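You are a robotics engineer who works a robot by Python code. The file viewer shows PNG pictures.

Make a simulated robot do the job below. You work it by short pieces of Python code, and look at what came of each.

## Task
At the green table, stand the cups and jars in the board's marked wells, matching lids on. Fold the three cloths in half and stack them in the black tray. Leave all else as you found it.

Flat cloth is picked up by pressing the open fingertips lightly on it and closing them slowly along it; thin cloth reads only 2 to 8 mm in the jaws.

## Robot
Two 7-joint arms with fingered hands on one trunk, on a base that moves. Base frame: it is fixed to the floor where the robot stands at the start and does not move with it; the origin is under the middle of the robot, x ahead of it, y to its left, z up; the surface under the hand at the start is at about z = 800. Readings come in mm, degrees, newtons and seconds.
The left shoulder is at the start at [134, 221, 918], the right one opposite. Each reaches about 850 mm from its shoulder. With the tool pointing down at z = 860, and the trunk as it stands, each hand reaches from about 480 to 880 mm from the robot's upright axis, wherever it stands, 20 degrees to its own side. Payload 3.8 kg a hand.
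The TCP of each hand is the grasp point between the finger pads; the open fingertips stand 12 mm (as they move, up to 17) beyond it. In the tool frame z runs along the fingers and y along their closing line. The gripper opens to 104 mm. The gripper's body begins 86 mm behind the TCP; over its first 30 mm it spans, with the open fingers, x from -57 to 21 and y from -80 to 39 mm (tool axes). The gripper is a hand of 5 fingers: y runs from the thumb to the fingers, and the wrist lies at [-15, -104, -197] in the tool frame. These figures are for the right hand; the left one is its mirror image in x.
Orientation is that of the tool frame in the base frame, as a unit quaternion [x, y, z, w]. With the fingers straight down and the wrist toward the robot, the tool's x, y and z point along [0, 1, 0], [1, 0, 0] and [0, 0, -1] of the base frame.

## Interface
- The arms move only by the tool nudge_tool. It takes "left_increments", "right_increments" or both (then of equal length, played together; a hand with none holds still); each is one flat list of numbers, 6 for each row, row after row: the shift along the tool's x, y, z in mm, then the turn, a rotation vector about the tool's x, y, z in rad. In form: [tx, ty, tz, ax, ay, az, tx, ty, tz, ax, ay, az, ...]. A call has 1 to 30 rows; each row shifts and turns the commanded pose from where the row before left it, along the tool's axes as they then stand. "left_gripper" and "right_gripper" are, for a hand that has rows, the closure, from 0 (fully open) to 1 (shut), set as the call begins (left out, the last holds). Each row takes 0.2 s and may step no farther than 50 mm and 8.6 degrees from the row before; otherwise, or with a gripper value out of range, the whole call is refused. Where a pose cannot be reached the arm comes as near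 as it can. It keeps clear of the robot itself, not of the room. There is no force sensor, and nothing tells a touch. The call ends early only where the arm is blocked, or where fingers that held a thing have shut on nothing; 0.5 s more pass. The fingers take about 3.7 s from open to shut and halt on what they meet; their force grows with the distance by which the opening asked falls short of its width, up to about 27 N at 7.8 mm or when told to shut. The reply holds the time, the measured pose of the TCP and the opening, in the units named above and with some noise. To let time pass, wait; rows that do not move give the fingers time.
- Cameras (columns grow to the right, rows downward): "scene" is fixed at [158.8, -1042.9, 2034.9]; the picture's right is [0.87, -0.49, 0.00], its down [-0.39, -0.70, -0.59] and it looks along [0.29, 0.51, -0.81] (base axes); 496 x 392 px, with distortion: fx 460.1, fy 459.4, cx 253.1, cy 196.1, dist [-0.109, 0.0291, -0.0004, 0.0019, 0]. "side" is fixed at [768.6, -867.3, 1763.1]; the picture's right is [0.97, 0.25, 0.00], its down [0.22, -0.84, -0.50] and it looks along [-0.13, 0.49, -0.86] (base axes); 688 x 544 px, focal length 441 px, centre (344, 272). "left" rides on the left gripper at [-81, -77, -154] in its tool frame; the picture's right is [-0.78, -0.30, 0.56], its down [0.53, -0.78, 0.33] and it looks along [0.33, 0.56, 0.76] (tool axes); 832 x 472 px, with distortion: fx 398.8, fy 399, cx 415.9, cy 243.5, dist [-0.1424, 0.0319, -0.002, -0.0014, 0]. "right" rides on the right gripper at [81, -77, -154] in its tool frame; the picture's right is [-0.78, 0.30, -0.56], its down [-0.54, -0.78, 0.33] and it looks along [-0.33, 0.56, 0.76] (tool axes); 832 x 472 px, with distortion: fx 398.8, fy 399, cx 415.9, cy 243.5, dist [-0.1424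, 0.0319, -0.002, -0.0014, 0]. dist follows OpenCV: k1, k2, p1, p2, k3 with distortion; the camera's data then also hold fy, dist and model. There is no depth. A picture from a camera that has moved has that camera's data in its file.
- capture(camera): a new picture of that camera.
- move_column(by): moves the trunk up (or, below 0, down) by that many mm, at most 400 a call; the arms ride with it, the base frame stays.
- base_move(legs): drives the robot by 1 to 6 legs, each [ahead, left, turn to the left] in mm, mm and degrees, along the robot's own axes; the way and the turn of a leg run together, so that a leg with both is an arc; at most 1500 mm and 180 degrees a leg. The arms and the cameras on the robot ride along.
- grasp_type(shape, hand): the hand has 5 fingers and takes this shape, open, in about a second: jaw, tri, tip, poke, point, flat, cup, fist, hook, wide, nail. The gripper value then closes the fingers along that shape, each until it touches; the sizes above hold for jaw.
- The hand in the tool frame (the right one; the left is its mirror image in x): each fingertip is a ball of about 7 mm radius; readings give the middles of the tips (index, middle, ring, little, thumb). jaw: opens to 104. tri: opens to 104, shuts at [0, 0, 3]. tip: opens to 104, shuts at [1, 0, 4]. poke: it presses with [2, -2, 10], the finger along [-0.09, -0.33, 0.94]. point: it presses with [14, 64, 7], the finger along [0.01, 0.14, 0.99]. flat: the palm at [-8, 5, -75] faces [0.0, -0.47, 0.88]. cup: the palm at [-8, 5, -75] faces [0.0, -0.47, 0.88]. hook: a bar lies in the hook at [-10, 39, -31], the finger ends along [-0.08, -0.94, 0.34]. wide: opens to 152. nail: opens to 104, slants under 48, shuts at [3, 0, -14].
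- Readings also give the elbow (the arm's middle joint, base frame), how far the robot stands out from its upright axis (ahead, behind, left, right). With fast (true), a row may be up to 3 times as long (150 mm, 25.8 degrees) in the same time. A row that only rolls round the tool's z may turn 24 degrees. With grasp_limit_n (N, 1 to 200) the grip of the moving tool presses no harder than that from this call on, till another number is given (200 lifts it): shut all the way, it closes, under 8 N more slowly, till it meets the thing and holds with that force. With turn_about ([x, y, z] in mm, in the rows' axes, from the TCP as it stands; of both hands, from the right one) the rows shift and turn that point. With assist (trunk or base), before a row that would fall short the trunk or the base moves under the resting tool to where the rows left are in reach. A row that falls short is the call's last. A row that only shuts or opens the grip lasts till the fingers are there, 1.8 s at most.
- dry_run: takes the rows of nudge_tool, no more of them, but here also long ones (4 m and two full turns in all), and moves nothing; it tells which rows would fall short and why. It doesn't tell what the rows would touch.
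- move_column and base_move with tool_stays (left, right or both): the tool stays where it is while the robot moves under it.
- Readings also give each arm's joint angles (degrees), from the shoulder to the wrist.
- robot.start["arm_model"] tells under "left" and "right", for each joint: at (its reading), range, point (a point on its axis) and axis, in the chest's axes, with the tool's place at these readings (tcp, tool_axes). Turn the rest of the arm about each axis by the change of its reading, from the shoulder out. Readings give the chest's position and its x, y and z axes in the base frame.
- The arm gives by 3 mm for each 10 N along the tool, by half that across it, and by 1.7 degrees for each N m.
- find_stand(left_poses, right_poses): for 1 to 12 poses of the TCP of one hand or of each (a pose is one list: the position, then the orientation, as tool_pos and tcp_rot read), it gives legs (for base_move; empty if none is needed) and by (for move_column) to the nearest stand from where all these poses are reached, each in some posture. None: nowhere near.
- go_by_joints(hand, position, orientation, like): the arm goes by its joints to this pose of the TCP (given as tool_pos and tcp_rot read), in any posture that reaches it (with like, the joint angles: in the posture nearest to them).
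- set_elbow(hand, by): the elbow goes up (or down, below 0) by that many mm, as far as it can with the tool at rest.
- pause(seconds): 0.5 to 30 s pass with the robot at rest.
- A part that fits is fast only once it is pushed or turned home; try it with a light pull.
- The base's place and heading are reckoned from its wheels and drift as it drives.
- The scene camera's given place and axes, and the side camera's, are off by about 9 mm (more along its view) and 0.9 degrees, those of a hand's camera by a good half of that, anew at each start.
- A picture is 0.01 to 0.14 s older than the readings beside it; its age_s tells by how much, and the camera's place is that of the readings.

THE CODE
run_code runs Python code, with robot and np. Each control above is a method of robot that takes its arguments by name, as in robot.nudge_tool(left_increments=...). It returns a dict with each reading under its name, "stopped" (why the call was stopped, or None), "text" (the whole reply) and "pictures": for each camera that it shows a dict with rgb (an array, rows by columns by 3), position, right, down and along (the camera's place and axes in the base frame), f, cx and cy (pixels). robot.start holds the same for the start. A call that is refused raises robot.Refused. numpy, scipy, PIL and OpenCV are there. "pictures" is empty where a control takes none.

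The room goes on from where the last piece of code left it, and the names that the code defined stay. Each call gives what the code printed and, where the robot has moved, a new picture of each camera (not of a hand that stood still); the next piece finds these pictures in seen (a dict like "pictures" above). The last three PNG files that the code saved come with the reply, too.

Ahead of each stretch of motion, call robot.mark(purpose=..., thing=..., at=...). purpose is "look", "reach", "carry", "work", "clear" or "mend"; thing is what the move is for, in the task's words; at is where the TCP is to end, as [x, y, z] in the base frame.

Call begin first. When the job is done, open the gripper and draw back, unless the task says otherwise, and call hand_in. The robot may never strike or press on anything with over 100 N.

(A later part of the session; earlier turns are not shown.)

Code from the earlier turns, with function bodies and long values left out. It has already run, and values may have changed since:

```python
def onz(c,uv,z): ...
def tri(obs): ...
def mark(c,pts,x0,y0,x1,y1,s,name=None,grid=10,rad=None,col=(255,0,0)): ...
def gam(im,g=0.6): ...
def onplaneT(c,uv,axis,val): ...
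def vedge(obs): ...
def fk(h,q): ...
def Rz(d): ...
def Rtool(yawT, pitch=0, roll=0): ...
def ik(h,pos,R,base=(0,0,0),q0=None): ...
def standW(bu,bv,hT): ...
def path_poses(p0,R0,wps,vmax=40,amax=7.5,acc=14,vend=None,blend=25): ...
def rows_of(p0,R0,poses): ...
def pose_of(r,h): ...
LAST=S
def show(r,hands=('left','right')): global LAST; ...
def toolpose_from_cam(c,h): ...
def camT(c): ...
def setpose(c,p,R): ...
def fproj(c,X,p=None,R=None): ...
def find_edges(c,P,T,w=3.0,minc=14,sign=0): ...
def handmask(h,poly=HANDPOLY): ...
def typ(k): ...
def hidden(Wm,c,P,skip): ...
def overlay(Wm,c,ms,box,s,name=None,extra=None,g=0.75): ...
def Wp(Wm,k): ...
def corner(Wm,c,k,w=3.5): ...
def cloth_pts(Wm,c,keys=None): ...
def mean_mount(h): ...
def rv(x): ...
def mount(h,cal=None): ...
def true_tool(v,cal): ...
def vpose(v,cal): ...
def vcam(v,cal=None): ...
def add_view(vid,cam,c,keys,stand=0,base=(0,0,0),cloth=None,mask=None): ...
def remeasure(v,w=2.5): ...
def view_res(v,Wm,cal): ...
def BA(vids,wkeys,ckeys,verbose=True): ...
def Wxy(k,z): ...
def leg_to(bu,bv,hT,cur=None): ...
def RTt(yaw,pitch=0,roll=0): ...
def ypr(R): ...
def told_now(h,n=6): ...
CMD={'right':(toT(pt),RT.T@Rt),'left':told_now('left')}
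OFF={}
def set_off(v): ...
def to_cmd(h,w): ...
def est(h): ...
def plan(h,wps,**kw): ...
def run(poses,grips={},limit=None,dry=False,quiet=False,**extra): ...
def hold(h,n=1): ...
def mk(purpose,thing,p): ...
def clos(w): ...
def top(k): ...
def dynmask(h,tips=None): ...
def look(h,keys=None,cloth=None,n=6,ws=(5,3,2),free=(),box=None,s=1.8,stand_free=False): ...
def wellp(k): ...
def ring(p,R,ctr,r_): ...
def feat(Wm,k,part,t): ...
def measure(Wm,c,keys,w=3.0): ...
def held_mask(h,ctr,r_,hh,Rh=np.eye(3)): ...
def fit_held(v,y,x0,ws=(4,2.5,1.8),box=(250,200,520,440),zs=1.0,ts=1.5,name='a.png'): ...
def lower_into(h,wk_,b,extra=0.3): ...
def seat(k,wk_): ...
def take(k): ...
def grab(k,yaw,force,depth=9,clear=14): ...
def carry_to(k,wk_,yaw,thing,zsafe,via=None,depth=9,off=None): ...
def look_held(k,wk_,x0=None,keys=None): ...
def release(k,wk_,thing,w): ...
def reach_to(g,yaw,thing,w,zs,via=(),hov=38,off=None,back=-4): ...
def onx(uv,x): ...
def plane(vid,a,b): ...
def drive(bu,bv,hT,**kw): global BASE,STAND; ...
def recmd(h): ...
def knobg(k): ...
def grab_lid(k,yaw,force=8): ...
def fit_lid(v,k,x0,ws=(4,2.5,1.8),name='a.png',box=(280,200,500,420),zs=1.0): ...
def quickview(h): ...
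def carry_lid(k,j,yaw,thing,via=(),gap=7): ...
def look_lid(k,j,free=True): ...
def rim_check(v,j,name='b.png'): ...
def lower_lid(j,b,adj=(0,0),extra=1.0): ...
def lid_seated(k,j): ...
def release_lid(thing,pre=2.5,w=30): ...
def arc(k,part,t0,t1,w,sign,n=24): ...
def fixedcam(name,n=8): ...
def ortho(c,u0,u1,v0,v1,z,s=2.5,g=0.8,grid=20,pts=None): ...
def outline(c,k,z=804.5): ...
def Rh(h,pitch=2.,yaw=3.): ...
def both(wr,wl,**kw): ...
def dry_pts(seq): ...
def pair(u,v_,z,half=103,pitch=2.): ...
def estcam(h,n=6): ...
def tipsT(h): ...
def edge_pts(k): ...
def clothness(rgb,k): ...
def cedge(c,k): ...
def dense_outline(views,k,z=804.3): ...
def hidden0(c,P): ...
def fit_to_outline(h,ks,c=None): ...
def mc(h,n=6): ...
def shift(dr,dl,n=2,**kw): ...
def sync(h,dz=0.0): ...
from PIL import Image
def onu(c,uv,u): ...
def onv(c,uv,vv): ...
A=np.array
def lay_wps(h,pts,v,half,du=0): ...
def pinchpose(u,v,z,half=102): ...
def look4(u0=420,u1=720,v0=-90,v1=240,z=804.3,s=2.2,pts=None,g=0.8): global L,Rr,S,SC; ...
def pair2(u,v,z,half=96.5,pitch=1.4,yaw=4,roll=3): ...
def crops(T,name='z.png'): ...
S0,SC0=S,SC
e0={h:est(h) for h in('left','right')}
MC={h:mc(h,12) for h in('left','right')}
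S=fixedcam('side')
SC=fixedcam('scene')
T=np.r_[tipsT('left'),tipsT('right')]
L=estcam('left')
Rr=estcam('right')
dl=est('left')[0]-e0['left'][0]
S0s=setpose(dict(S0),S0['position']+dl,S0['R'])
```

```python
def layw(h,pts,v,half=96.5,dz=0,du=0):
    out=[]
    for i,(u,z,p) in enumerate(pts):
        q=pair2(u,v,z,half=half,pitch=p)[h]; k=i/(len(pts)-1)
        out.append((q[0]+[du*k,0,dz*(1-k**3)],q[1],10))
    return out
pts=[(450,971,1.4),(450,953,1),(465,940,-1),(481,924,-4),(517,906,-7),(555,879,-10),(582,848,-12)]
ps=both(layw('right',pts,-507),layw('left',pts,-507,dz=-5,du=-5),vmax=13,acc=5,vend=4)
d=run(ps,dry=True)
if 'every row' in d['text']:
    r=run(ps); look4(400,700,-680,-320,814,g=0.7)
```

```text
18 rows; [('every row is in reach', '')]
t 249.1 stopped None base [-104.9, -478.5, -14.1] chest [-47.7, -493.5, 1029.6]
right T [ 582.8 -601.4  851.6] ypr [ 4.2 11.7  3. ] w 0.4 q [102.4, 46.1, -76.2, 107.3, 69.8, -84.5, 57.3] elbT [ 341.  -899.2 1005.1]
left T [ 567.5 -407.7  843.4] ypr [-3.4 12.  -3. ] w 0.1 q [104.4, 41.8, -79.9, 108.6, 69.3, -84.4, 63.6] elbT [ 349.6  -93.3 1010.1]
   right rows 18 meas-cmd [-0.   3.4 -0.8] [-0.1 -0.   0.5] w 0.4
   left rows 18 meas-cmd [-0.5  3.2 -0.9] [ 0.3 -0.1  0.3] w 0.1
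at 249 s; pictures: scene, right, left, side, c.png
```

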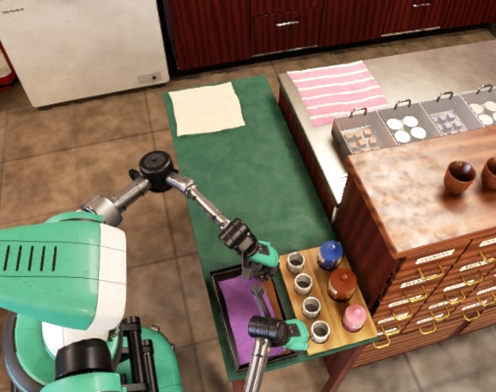

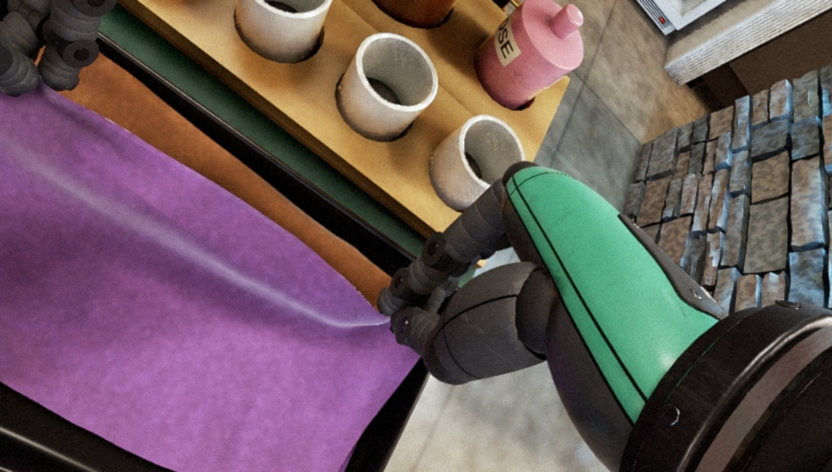

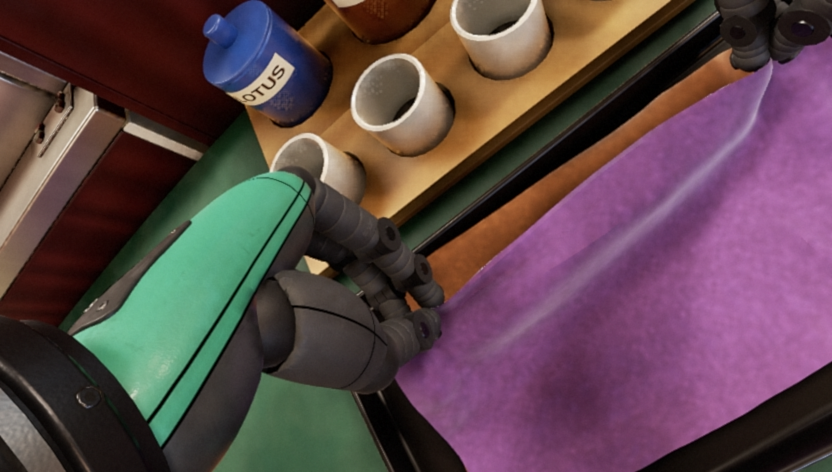

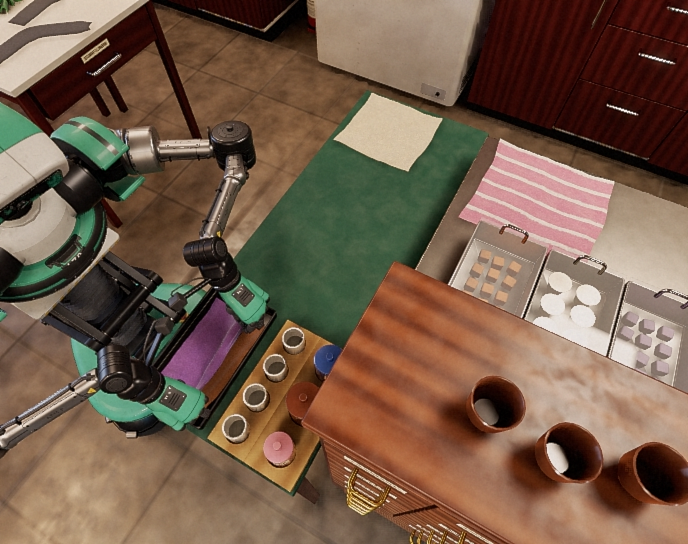

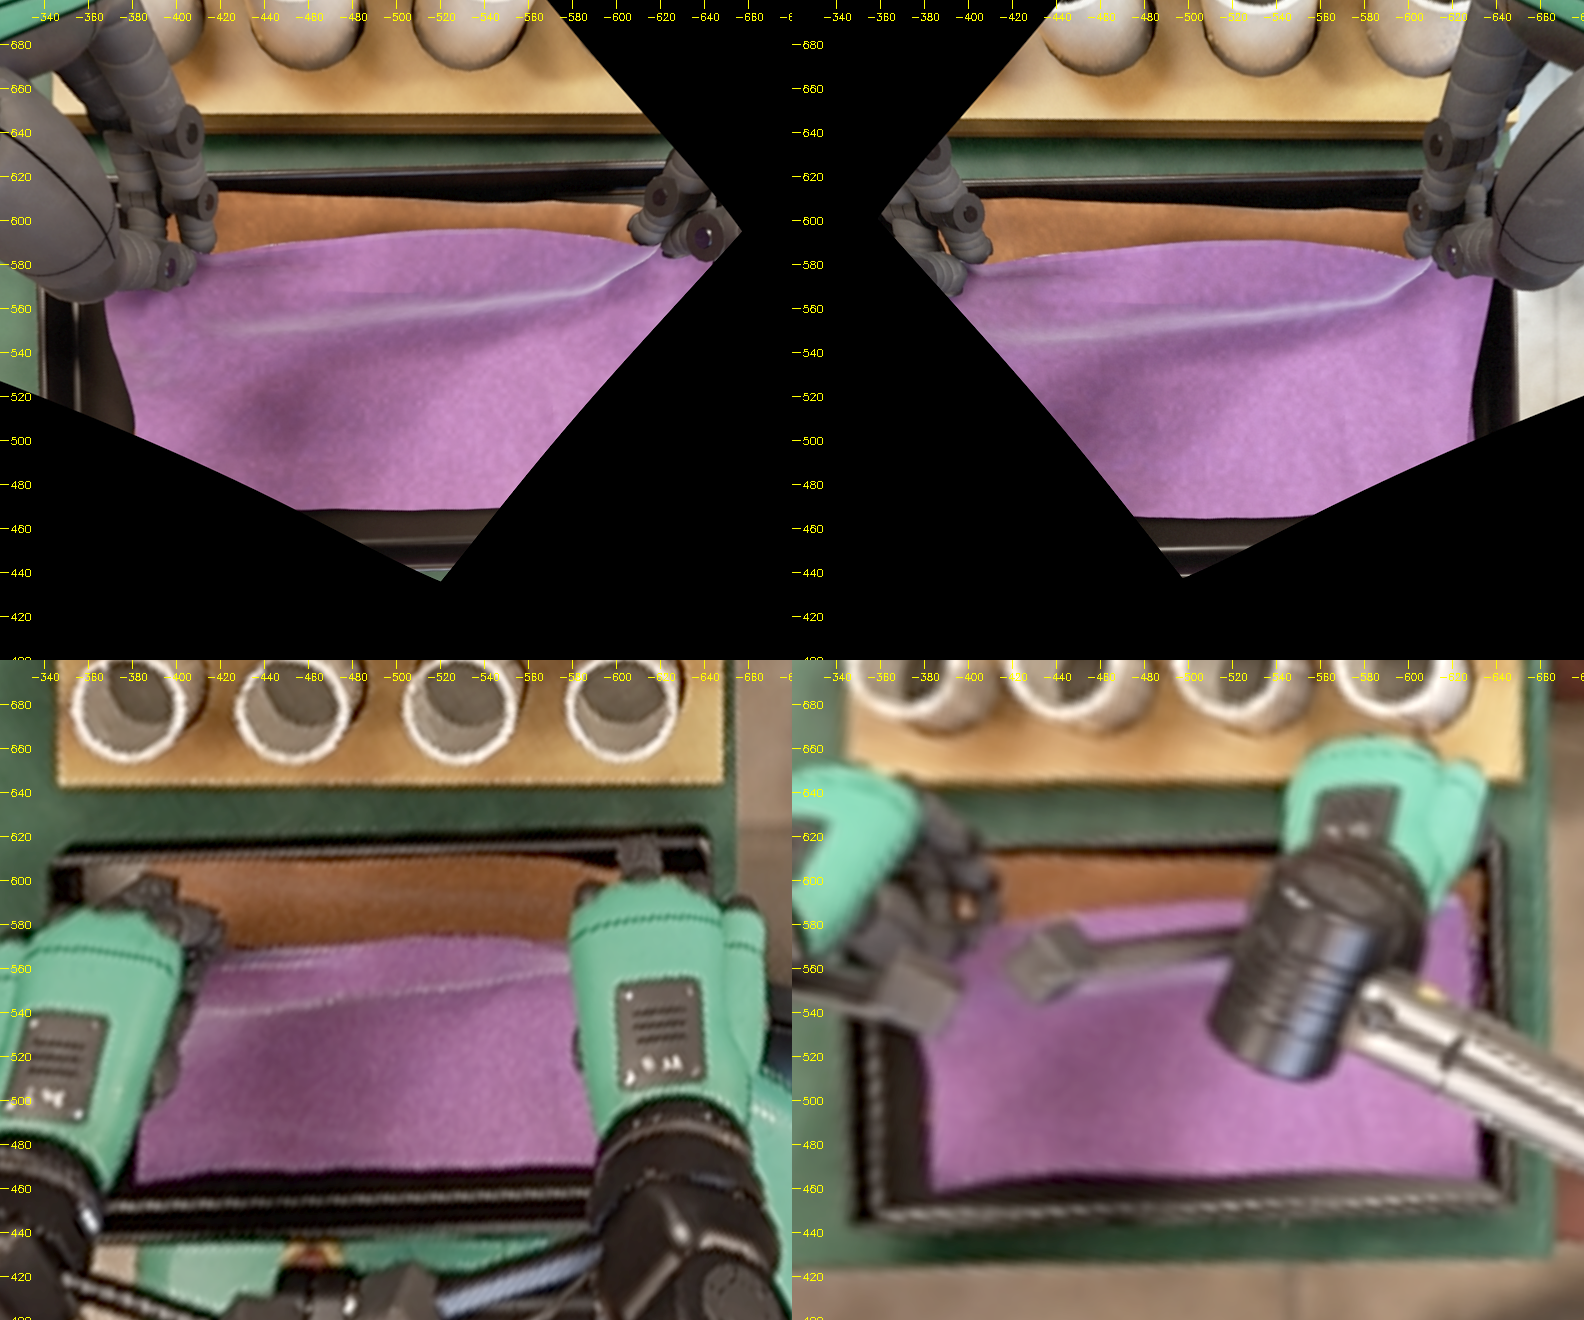

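```python
Q=pair2(574,-507,905,half=102,pitch=-2)
mk('clear','purple cloth in the black tray',Q['right'][0])
er,el=est('right'),est('left')
ps=both([(er[0]+[4,0,22],er[1],12),Q['right']],[(el[0]+[7,0,24],el[1],12),Q['left']],vmax=16,acc=5,vend=6)
ps={h:hold(h,4)+ps[h] for h in ps}
r=run(ps,grips={'right':clos(24),'left':clos(24)},limit=200)
look4(400,700,-680,-320,816,g=0.7)
```

```text
t 252.2 stopped None base [-104.9, -478.5, -14.1] chest [-47.6, -493.3, 1028.9]
right T [ 575.2 -607.5  908.7] ypr [4.1 2.1 2.9] w 24.8 q [107.1, 50.8, -73.7, 115.8, 67.5, -84.8, 60.7] elbT [ 324.9 -916.8 1023.9]
left T [ 564.5 -402.   900.5] ypr [-3.4  2.3 -2.8] w 24.4 q [109.5, 45.6, -77.7, 116.1, 66.4, -85.3, 66.7] elbT [ 337.3  -78.  1031.1]
   right rows 10 meas-cmd [ 0.5  2.8 -0.7] [-0.3  0.4  0.4] w 24.8
   left rows 10 meas-cmd [-0.4  3.4 -0.8] [0.4 0.2 0.3] w 24.4
at 252 s; pictures: scene, right, left, side, c.png
```

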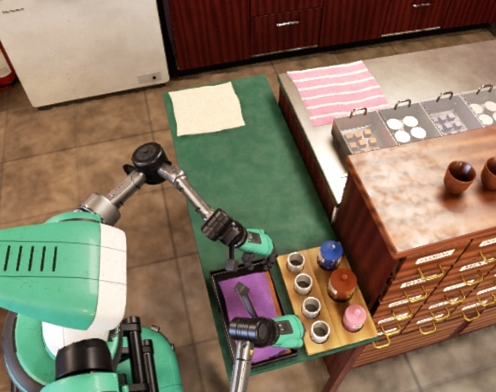

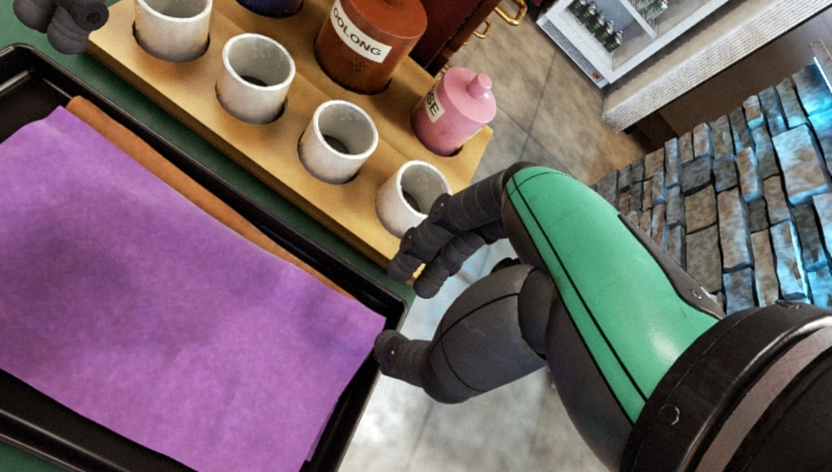

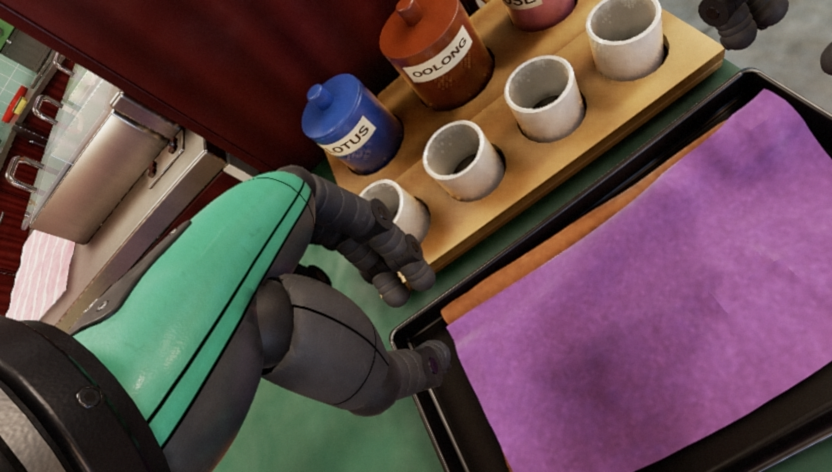

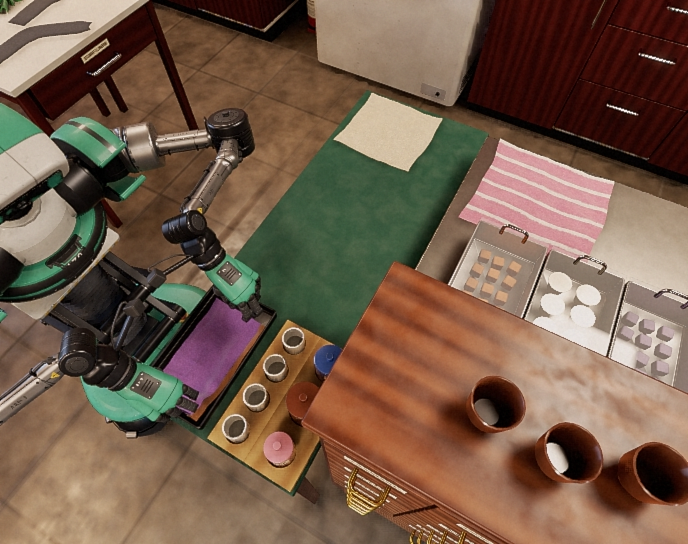

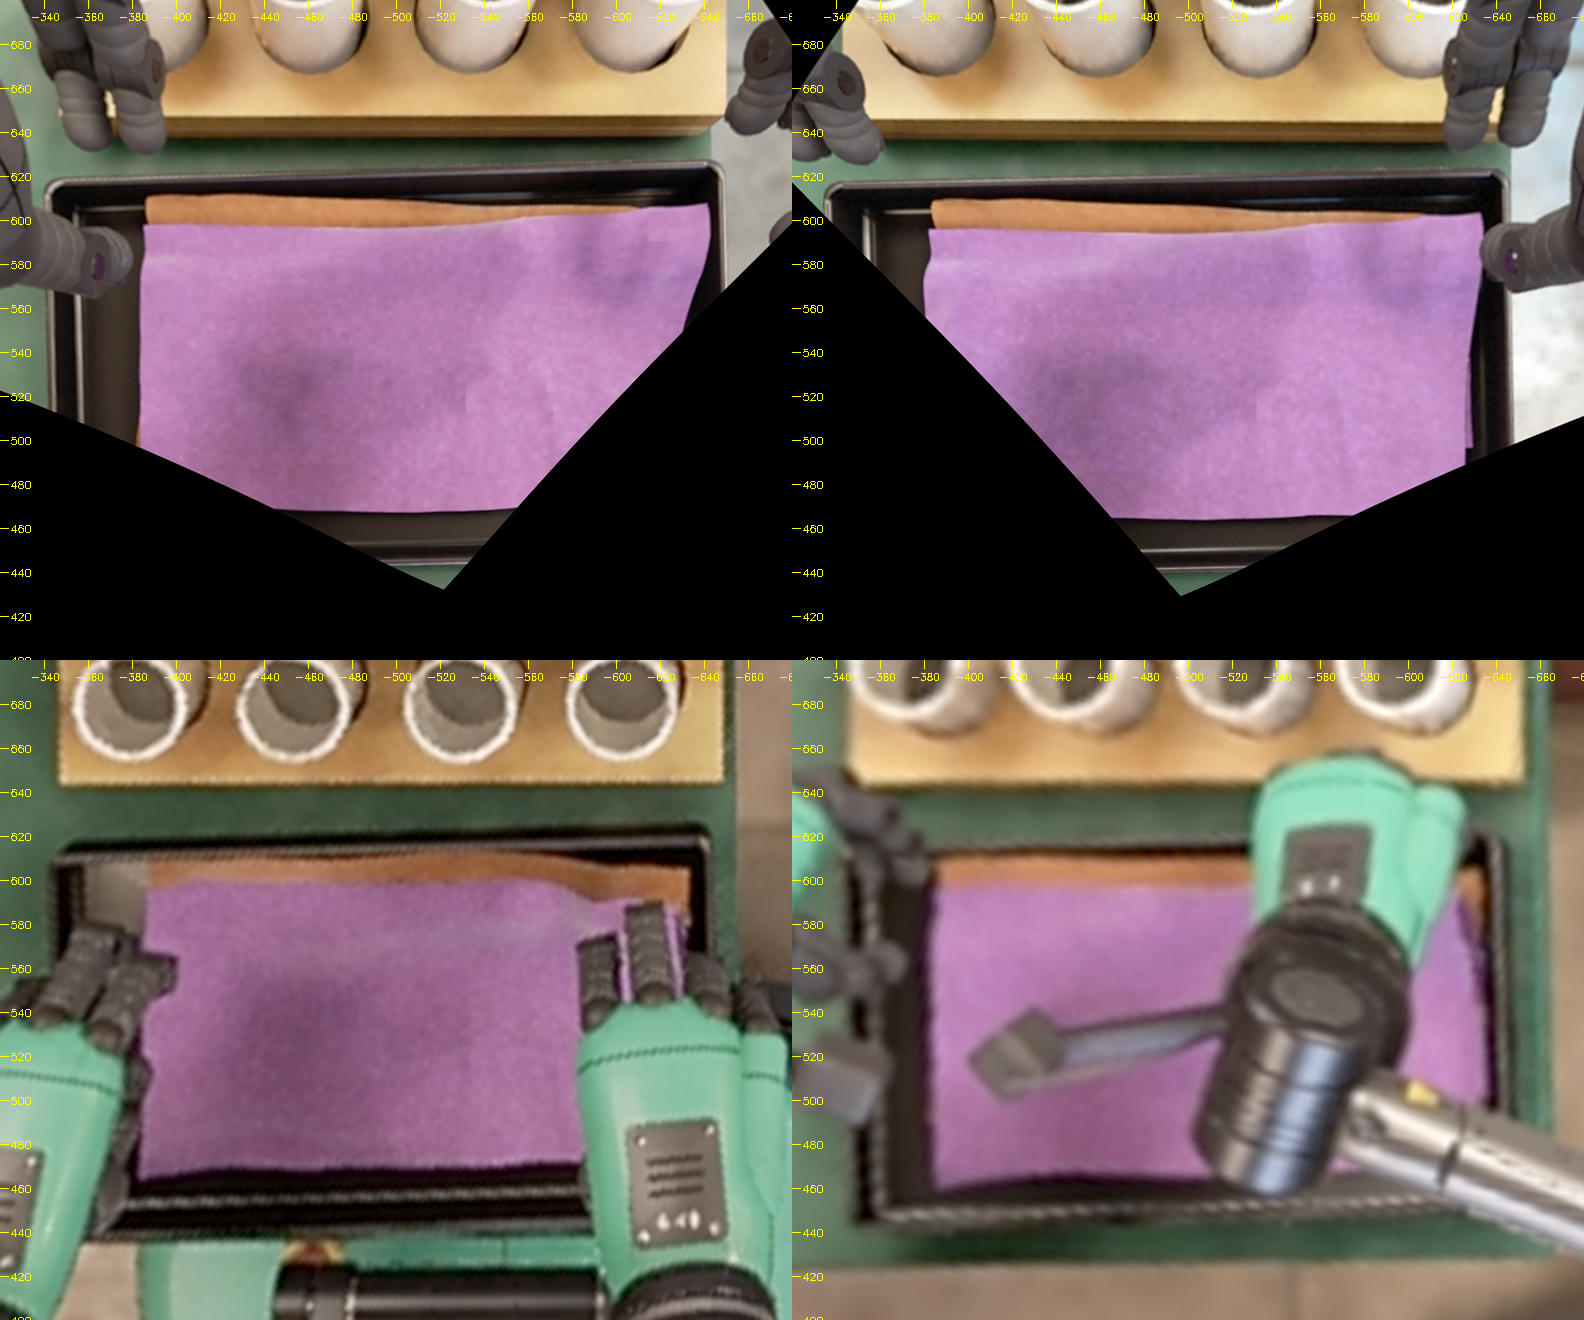

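```python
L=estcam('left',10); Rr=estcam('right',10)
im=[mark(Rr,None,250,270,450,470,4.5,grid=20),mark(L,None,410,270,610,470,4.5,grid=20)]
Image.fromarray(gam(np.hstack(im),0.7)).save('a.png')
im=[mark(Rr,None,0,60,200,260,4.5,grid=20),mark(L,None,632,60,832,260,4.5,grid=20)]
Image.fromarray(gam(np.hstack(im),0.7)).save('b.png')
print('crease R',tri([(Rr,A([385.,318.])),(L,A([765.,89.]))]))
print('crease L',tri([(Rr,A([60.,105.])),(L,A([446.,326.]))]))
print('orange L',tri([(Rr,A([77.,96.])),(L,A([441.,311.]))]))
```

```text
crease R (array([ 593.5, -623.9,  841.3]), [array([ 1.2, -2.1]), array([2.1, 2. ])])
crease L (array([ 591.5, -390.6,  829.2]), [array([ 0.9, -1.1]), array([0.7, 1.1])])
orange L (array([ 602.6, -391.9,  829. ]), [array([ 0.9, -1.2]), array([0.8, 1.1])])
at 252 s; pictures: a.png, b.png
```

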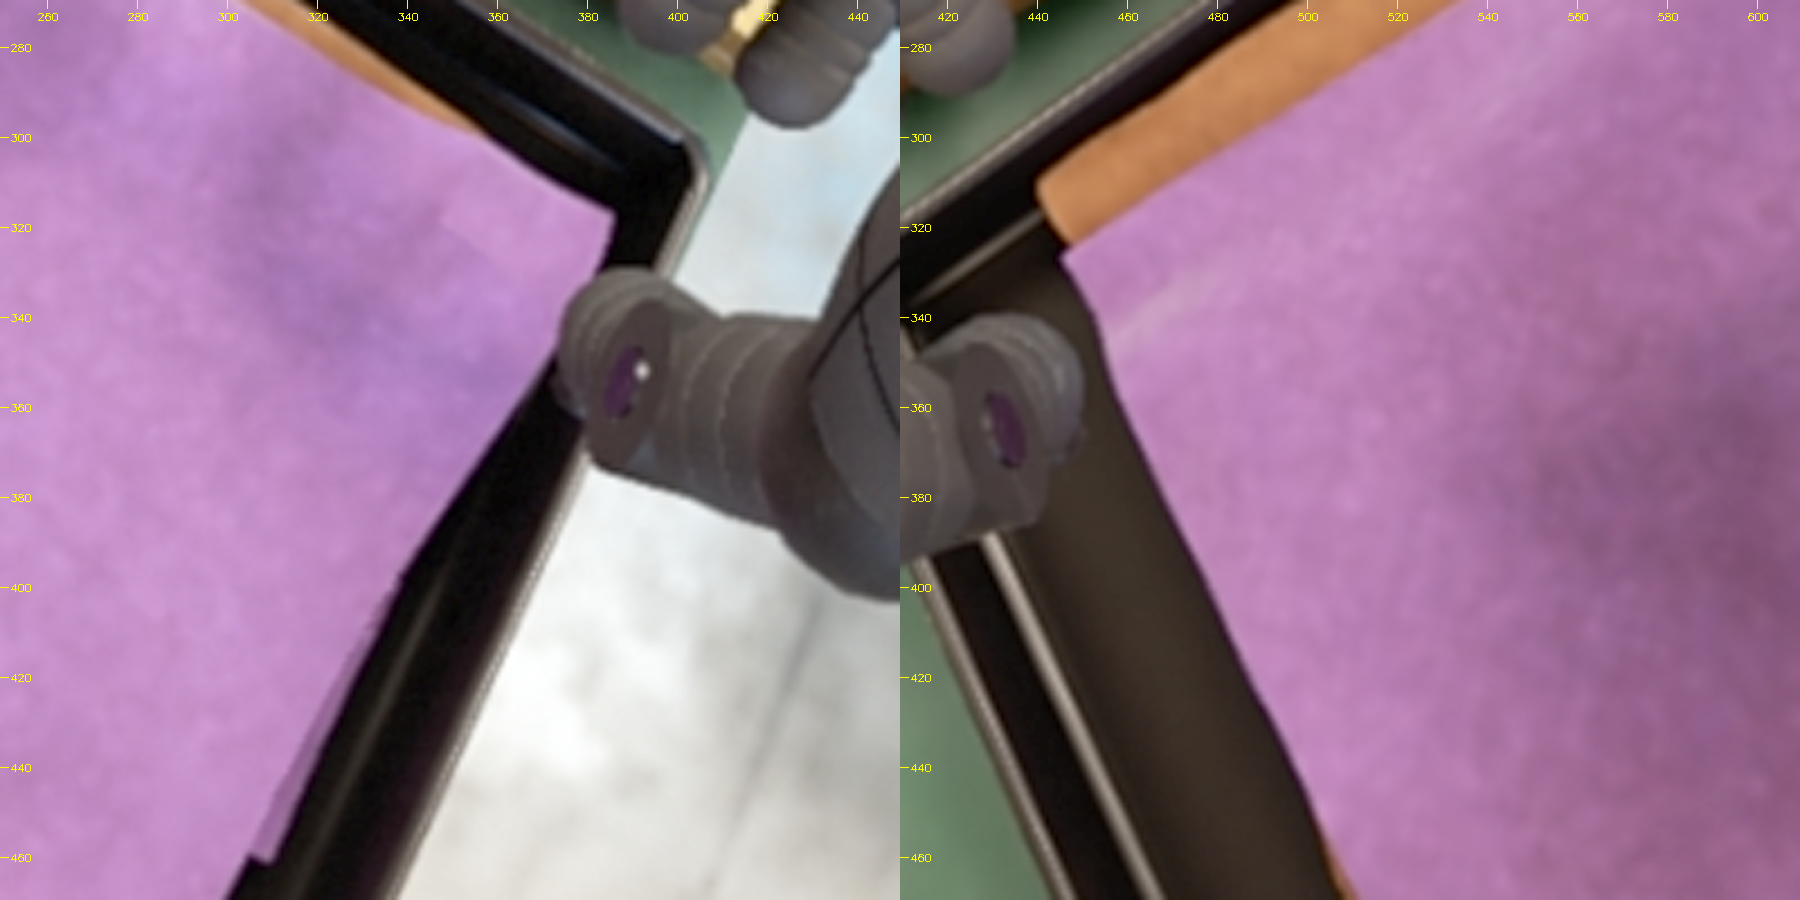

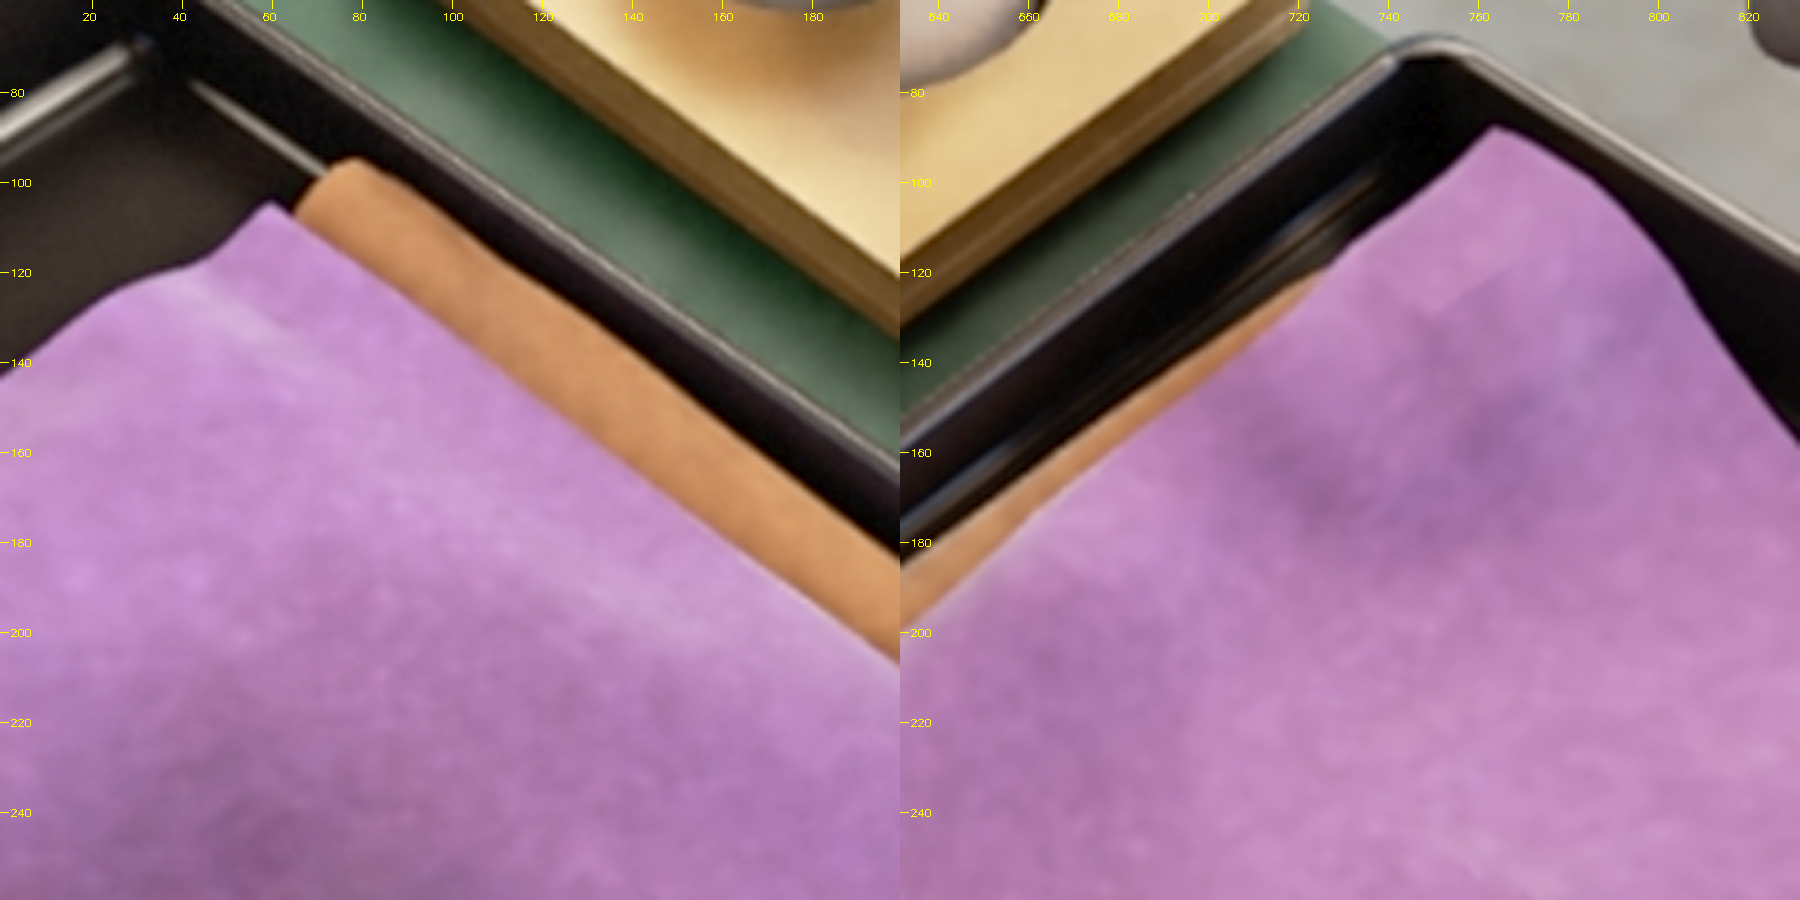

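```python
mk('reach','cream cloth: both ends of its middle line',A([556,243,812]))
MC={h:mc(h,12) for h in('left','right')}
r=drive(22,350,0)
for h in('left','right'):
    p,R=told_now(h,12); CMD[h]=(p-MC[h],CMD[h][1]); print(h,est(h)[0])
CAMS={}
for h in('left','right'):
    dt,CAMS[h]=fit_to_outline(h,['cr']); CAMS[h]['dt']=dt
pts=edge_pts('cr')[::3]
Image.fromarray(np.hstack([ortho(CAMS[h],410,720,180,510,804.3,s=2.4,g=1.3,pts=pts) for h in('left','right')])).save('a.png')
S=fixedcam('side',12); SC=fixedcam('scene',12)
Image.fromarray(np.hstack([ortho(c,420,680,-670,-330,816,s=2.6,g=0.7) for c in(S,SC)])).save('b.png')
```

```text
t 256.8 stopped None base [117.2, 359.1, -14.8] chest [173.6, 345.2, 1028.9]
left T [569.2 459.4 900.7] ypr [-4.   2.4 -2.8] w 24.4 q [109.5, 45.6, -77.7, 116.1, 66.5, -85.4, 66.6] elbT [ 346.5  784.9 1030.9]
right T [578.1 254.  909. ] ypr [3.4 2.1 2.8] w 24.8 q [107.2, 50.7, -73.7, 115.7, 67.5, -84.9, 60.7] elbT [ 324.8  -53.3 1024. ]
right meas-cmd [-0.4  4.7 -0.4] [-0.4  0.4  0.4]
left meas-cmd [-2.   4.9 -0.6] [0.5 0.3 0.3]
base T [ 23.6 377.    0. ] -0.29999999999999893
left [579.  456.2 904.1]
right [576.7 252.7 906.1]
left [5, 39, 22, 20] cam shift [-2.3 -3.   0.1  0.  -0.1  0.1] tcp shift [-2.  -2.7  0.4] res 0.53
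right [4, 37, 21, 17] cam shift [ 1.4 -4.3 -1.1 -0.1 -0.   0.3] tcp shift [ 1.8 -4.2 -0.9] res 0.46
at 257 s; pictures: scene, right, left, side, a.png, b.png
```

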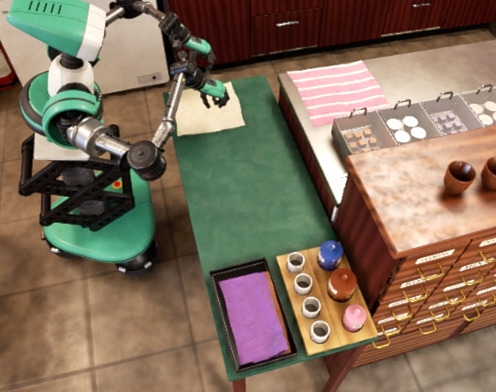

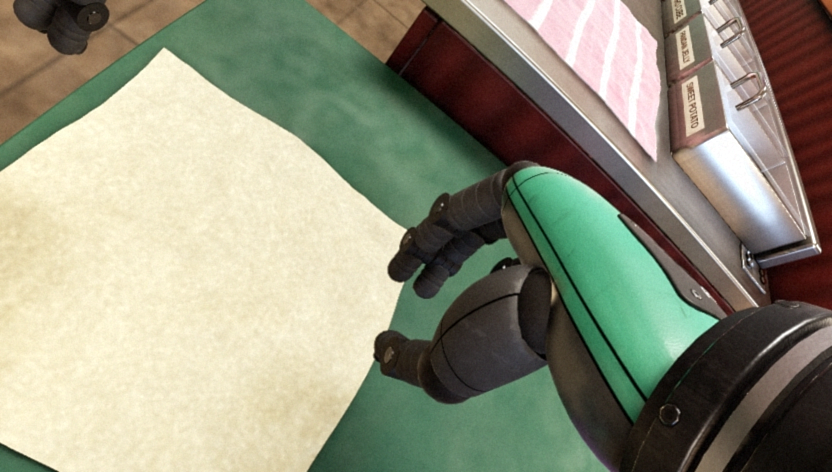

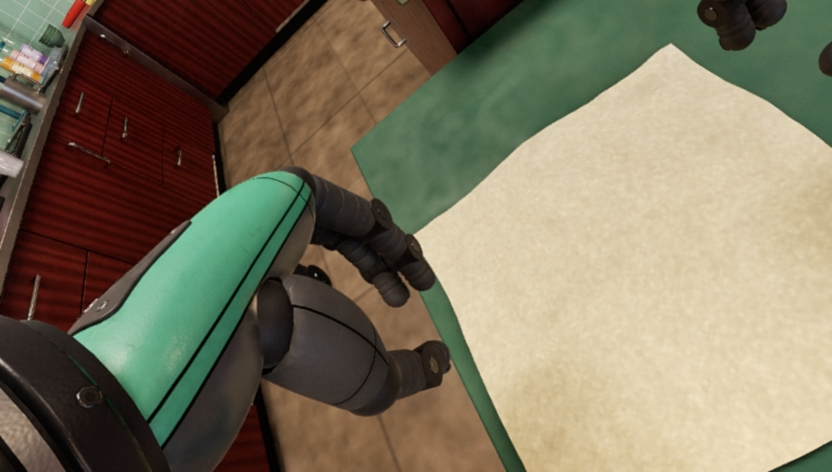

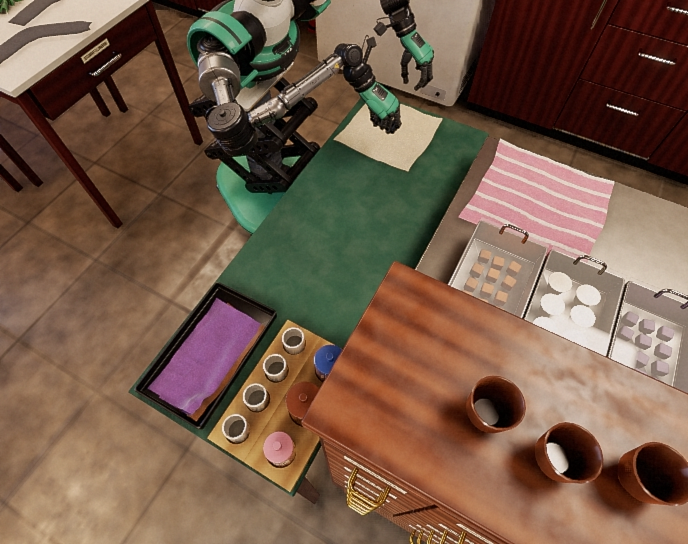

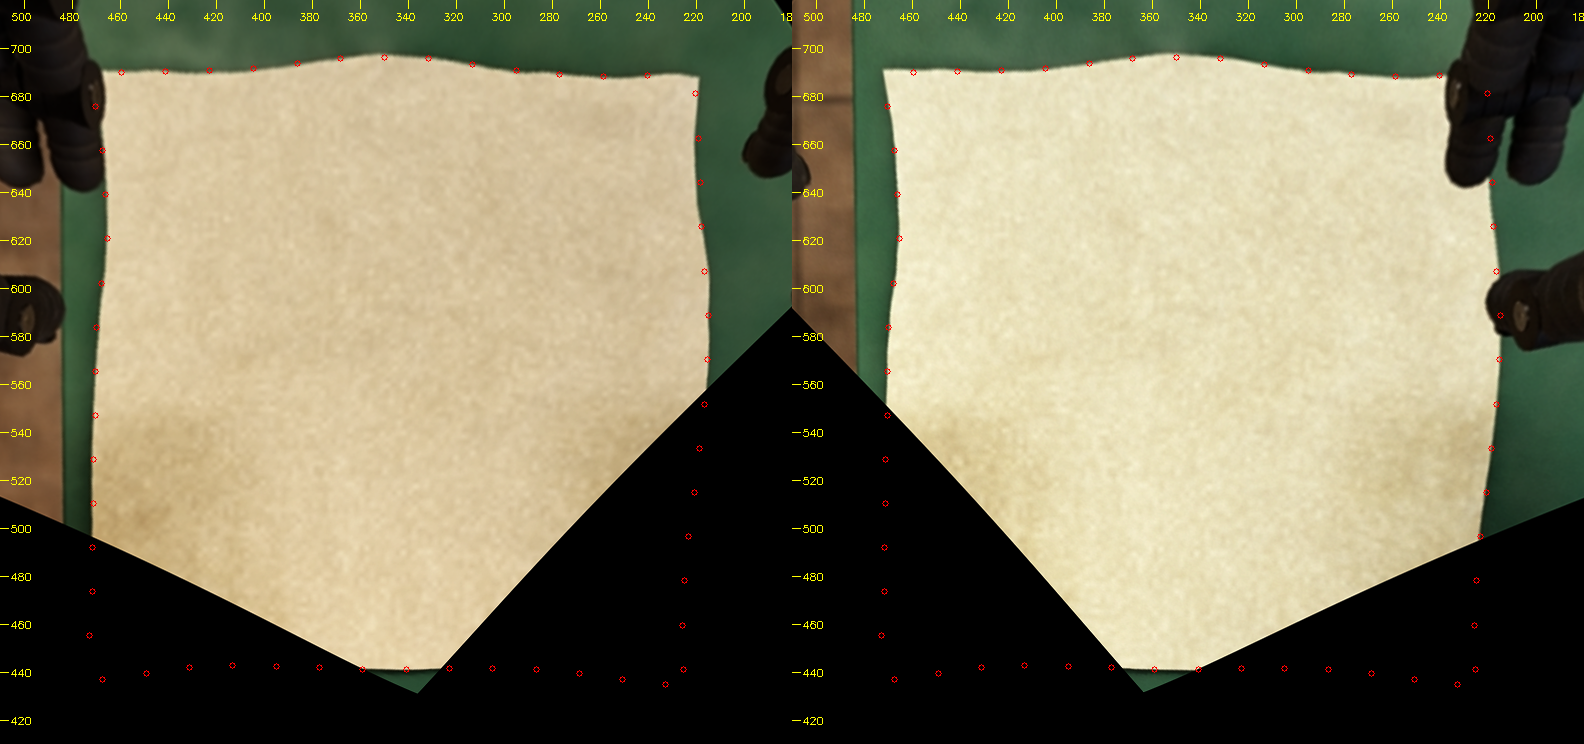

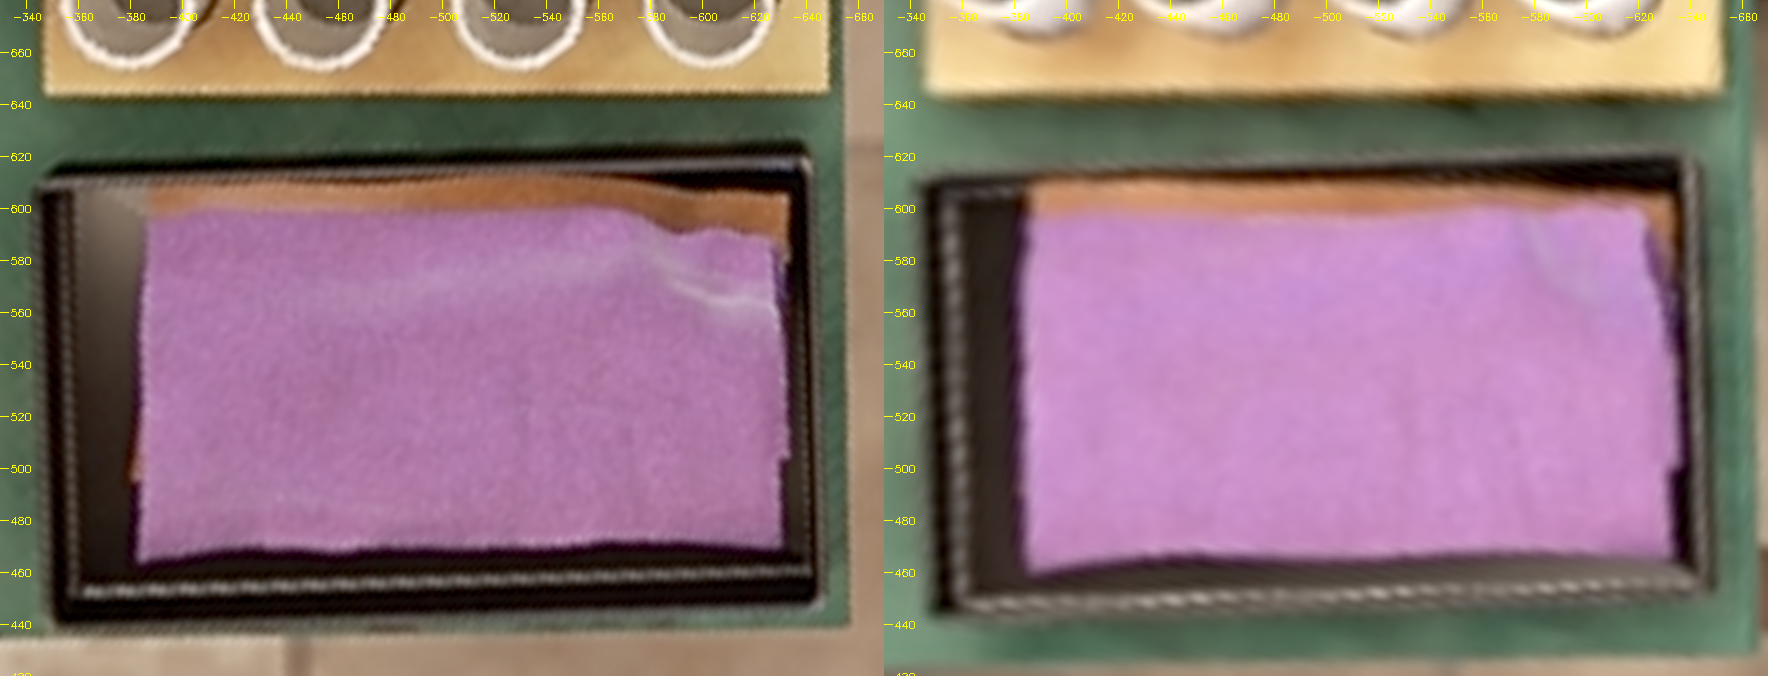

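```python
for h in('left','right'): OFF[h]=(OFF[h][0]+CAMS[h]['dt'],OFF[h][1])
M0={h:mc(h,16) for h in('left','right')}; print(M0)
def pp(z,u=555,v=343,half=99.5): return {'right':(A([u,v-half,z+0.3]),RTt(4,1.4,3)),'left':(A([u,v+half,z]),RTt(-4,1.4,-3))}
Q1=pp(835); Q=pp(811.3)
ps=both([(*Q1['right'],12),Q['right']],[(*Q1['left'],12),Q['left']],vmax=20,acc=8,vend=1.8)
r=run(ps,grips={'right':clos(44),'left':clos(44)})
for h in('left','right'): print(h,'give',mc(h,16)-M0[h]); print(tipsT(h)); print(np.array(LAST[h+'_fingertips'])[[0,1,4]])
for h in('left','right'): dt,CAMS[h]=fit_to_outline(h,['cr'])
look4(410,720,180,510,pts=np.r_[tipsT('left'),tipsT('right'),edge_pts('cr')[::4]],g=1.3)
```

```text
{'left': array([ 0.1,  3. , -0.3]), 'right': array([-0. ,  2. , -1.2])}
t 259.4 stopped None base [117.1, 358.9, -14.8] chest [173.2, 344.4, 1029.2]
right T [554.3 247.7 818. ] ypr [ 4.4 -1.5  2.8] w 43.1 q [97.5, 57.8, -80.3, 126.4, 52.4, -75.1, 67.7] elbT [295.9 -77.3 990.1]
left T [546.7 448.3 809.3] ypr [-3.7 -0.7 -3.1] w 43.5 q [100.7, 47.8, -85.3, 124.6, 50.3, -79.2, 76.9] elbT [338.3 793.1 993.1]
   right rows 11 meas-cmd [0.4 1.4 2.1] [-0.4  0.2  0.7] w 43.1
   left rows 11 meas-cmd [-1.3  3.4  1.1] [ 0.2  0.6 -0. ] w 43.5
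left give [-0.6 -0.   1.7]
[[583.8 432.5 808.7]
 [584.4 449.6 807.7]
 [525.  444.5 806.8]]
[[ -7.8  29.4   3.7]
 [  9.3  28.7   3.8]
 [  0.1 -30.2   3.8]]
right give [ 0.  -1.4  2.7]
[[583.4 254.3 808.5]
 [584.  237.3 808.3]
 [526.  241.5 808. ]]
[[  8.6  29.    4.3]
 [ -8.4  28.4   3.6]
 [ -0.1 -29.1   2.9]]
left [2, 28, 4, 2] cam shift [ 1.  -0.9  1.8  0.   0.  -0.1] tcp shift [ 1.  -0.9  1.8] res 0.62
right [4, 27, 0, 9] cam shift [-1.9 -2.5  1.5 -0.1  0.   0.1] tcp shift [-1.8 -2.6  1.5] res 0.58
at 259 s; pictures: scene, right, left, side, c.png
```

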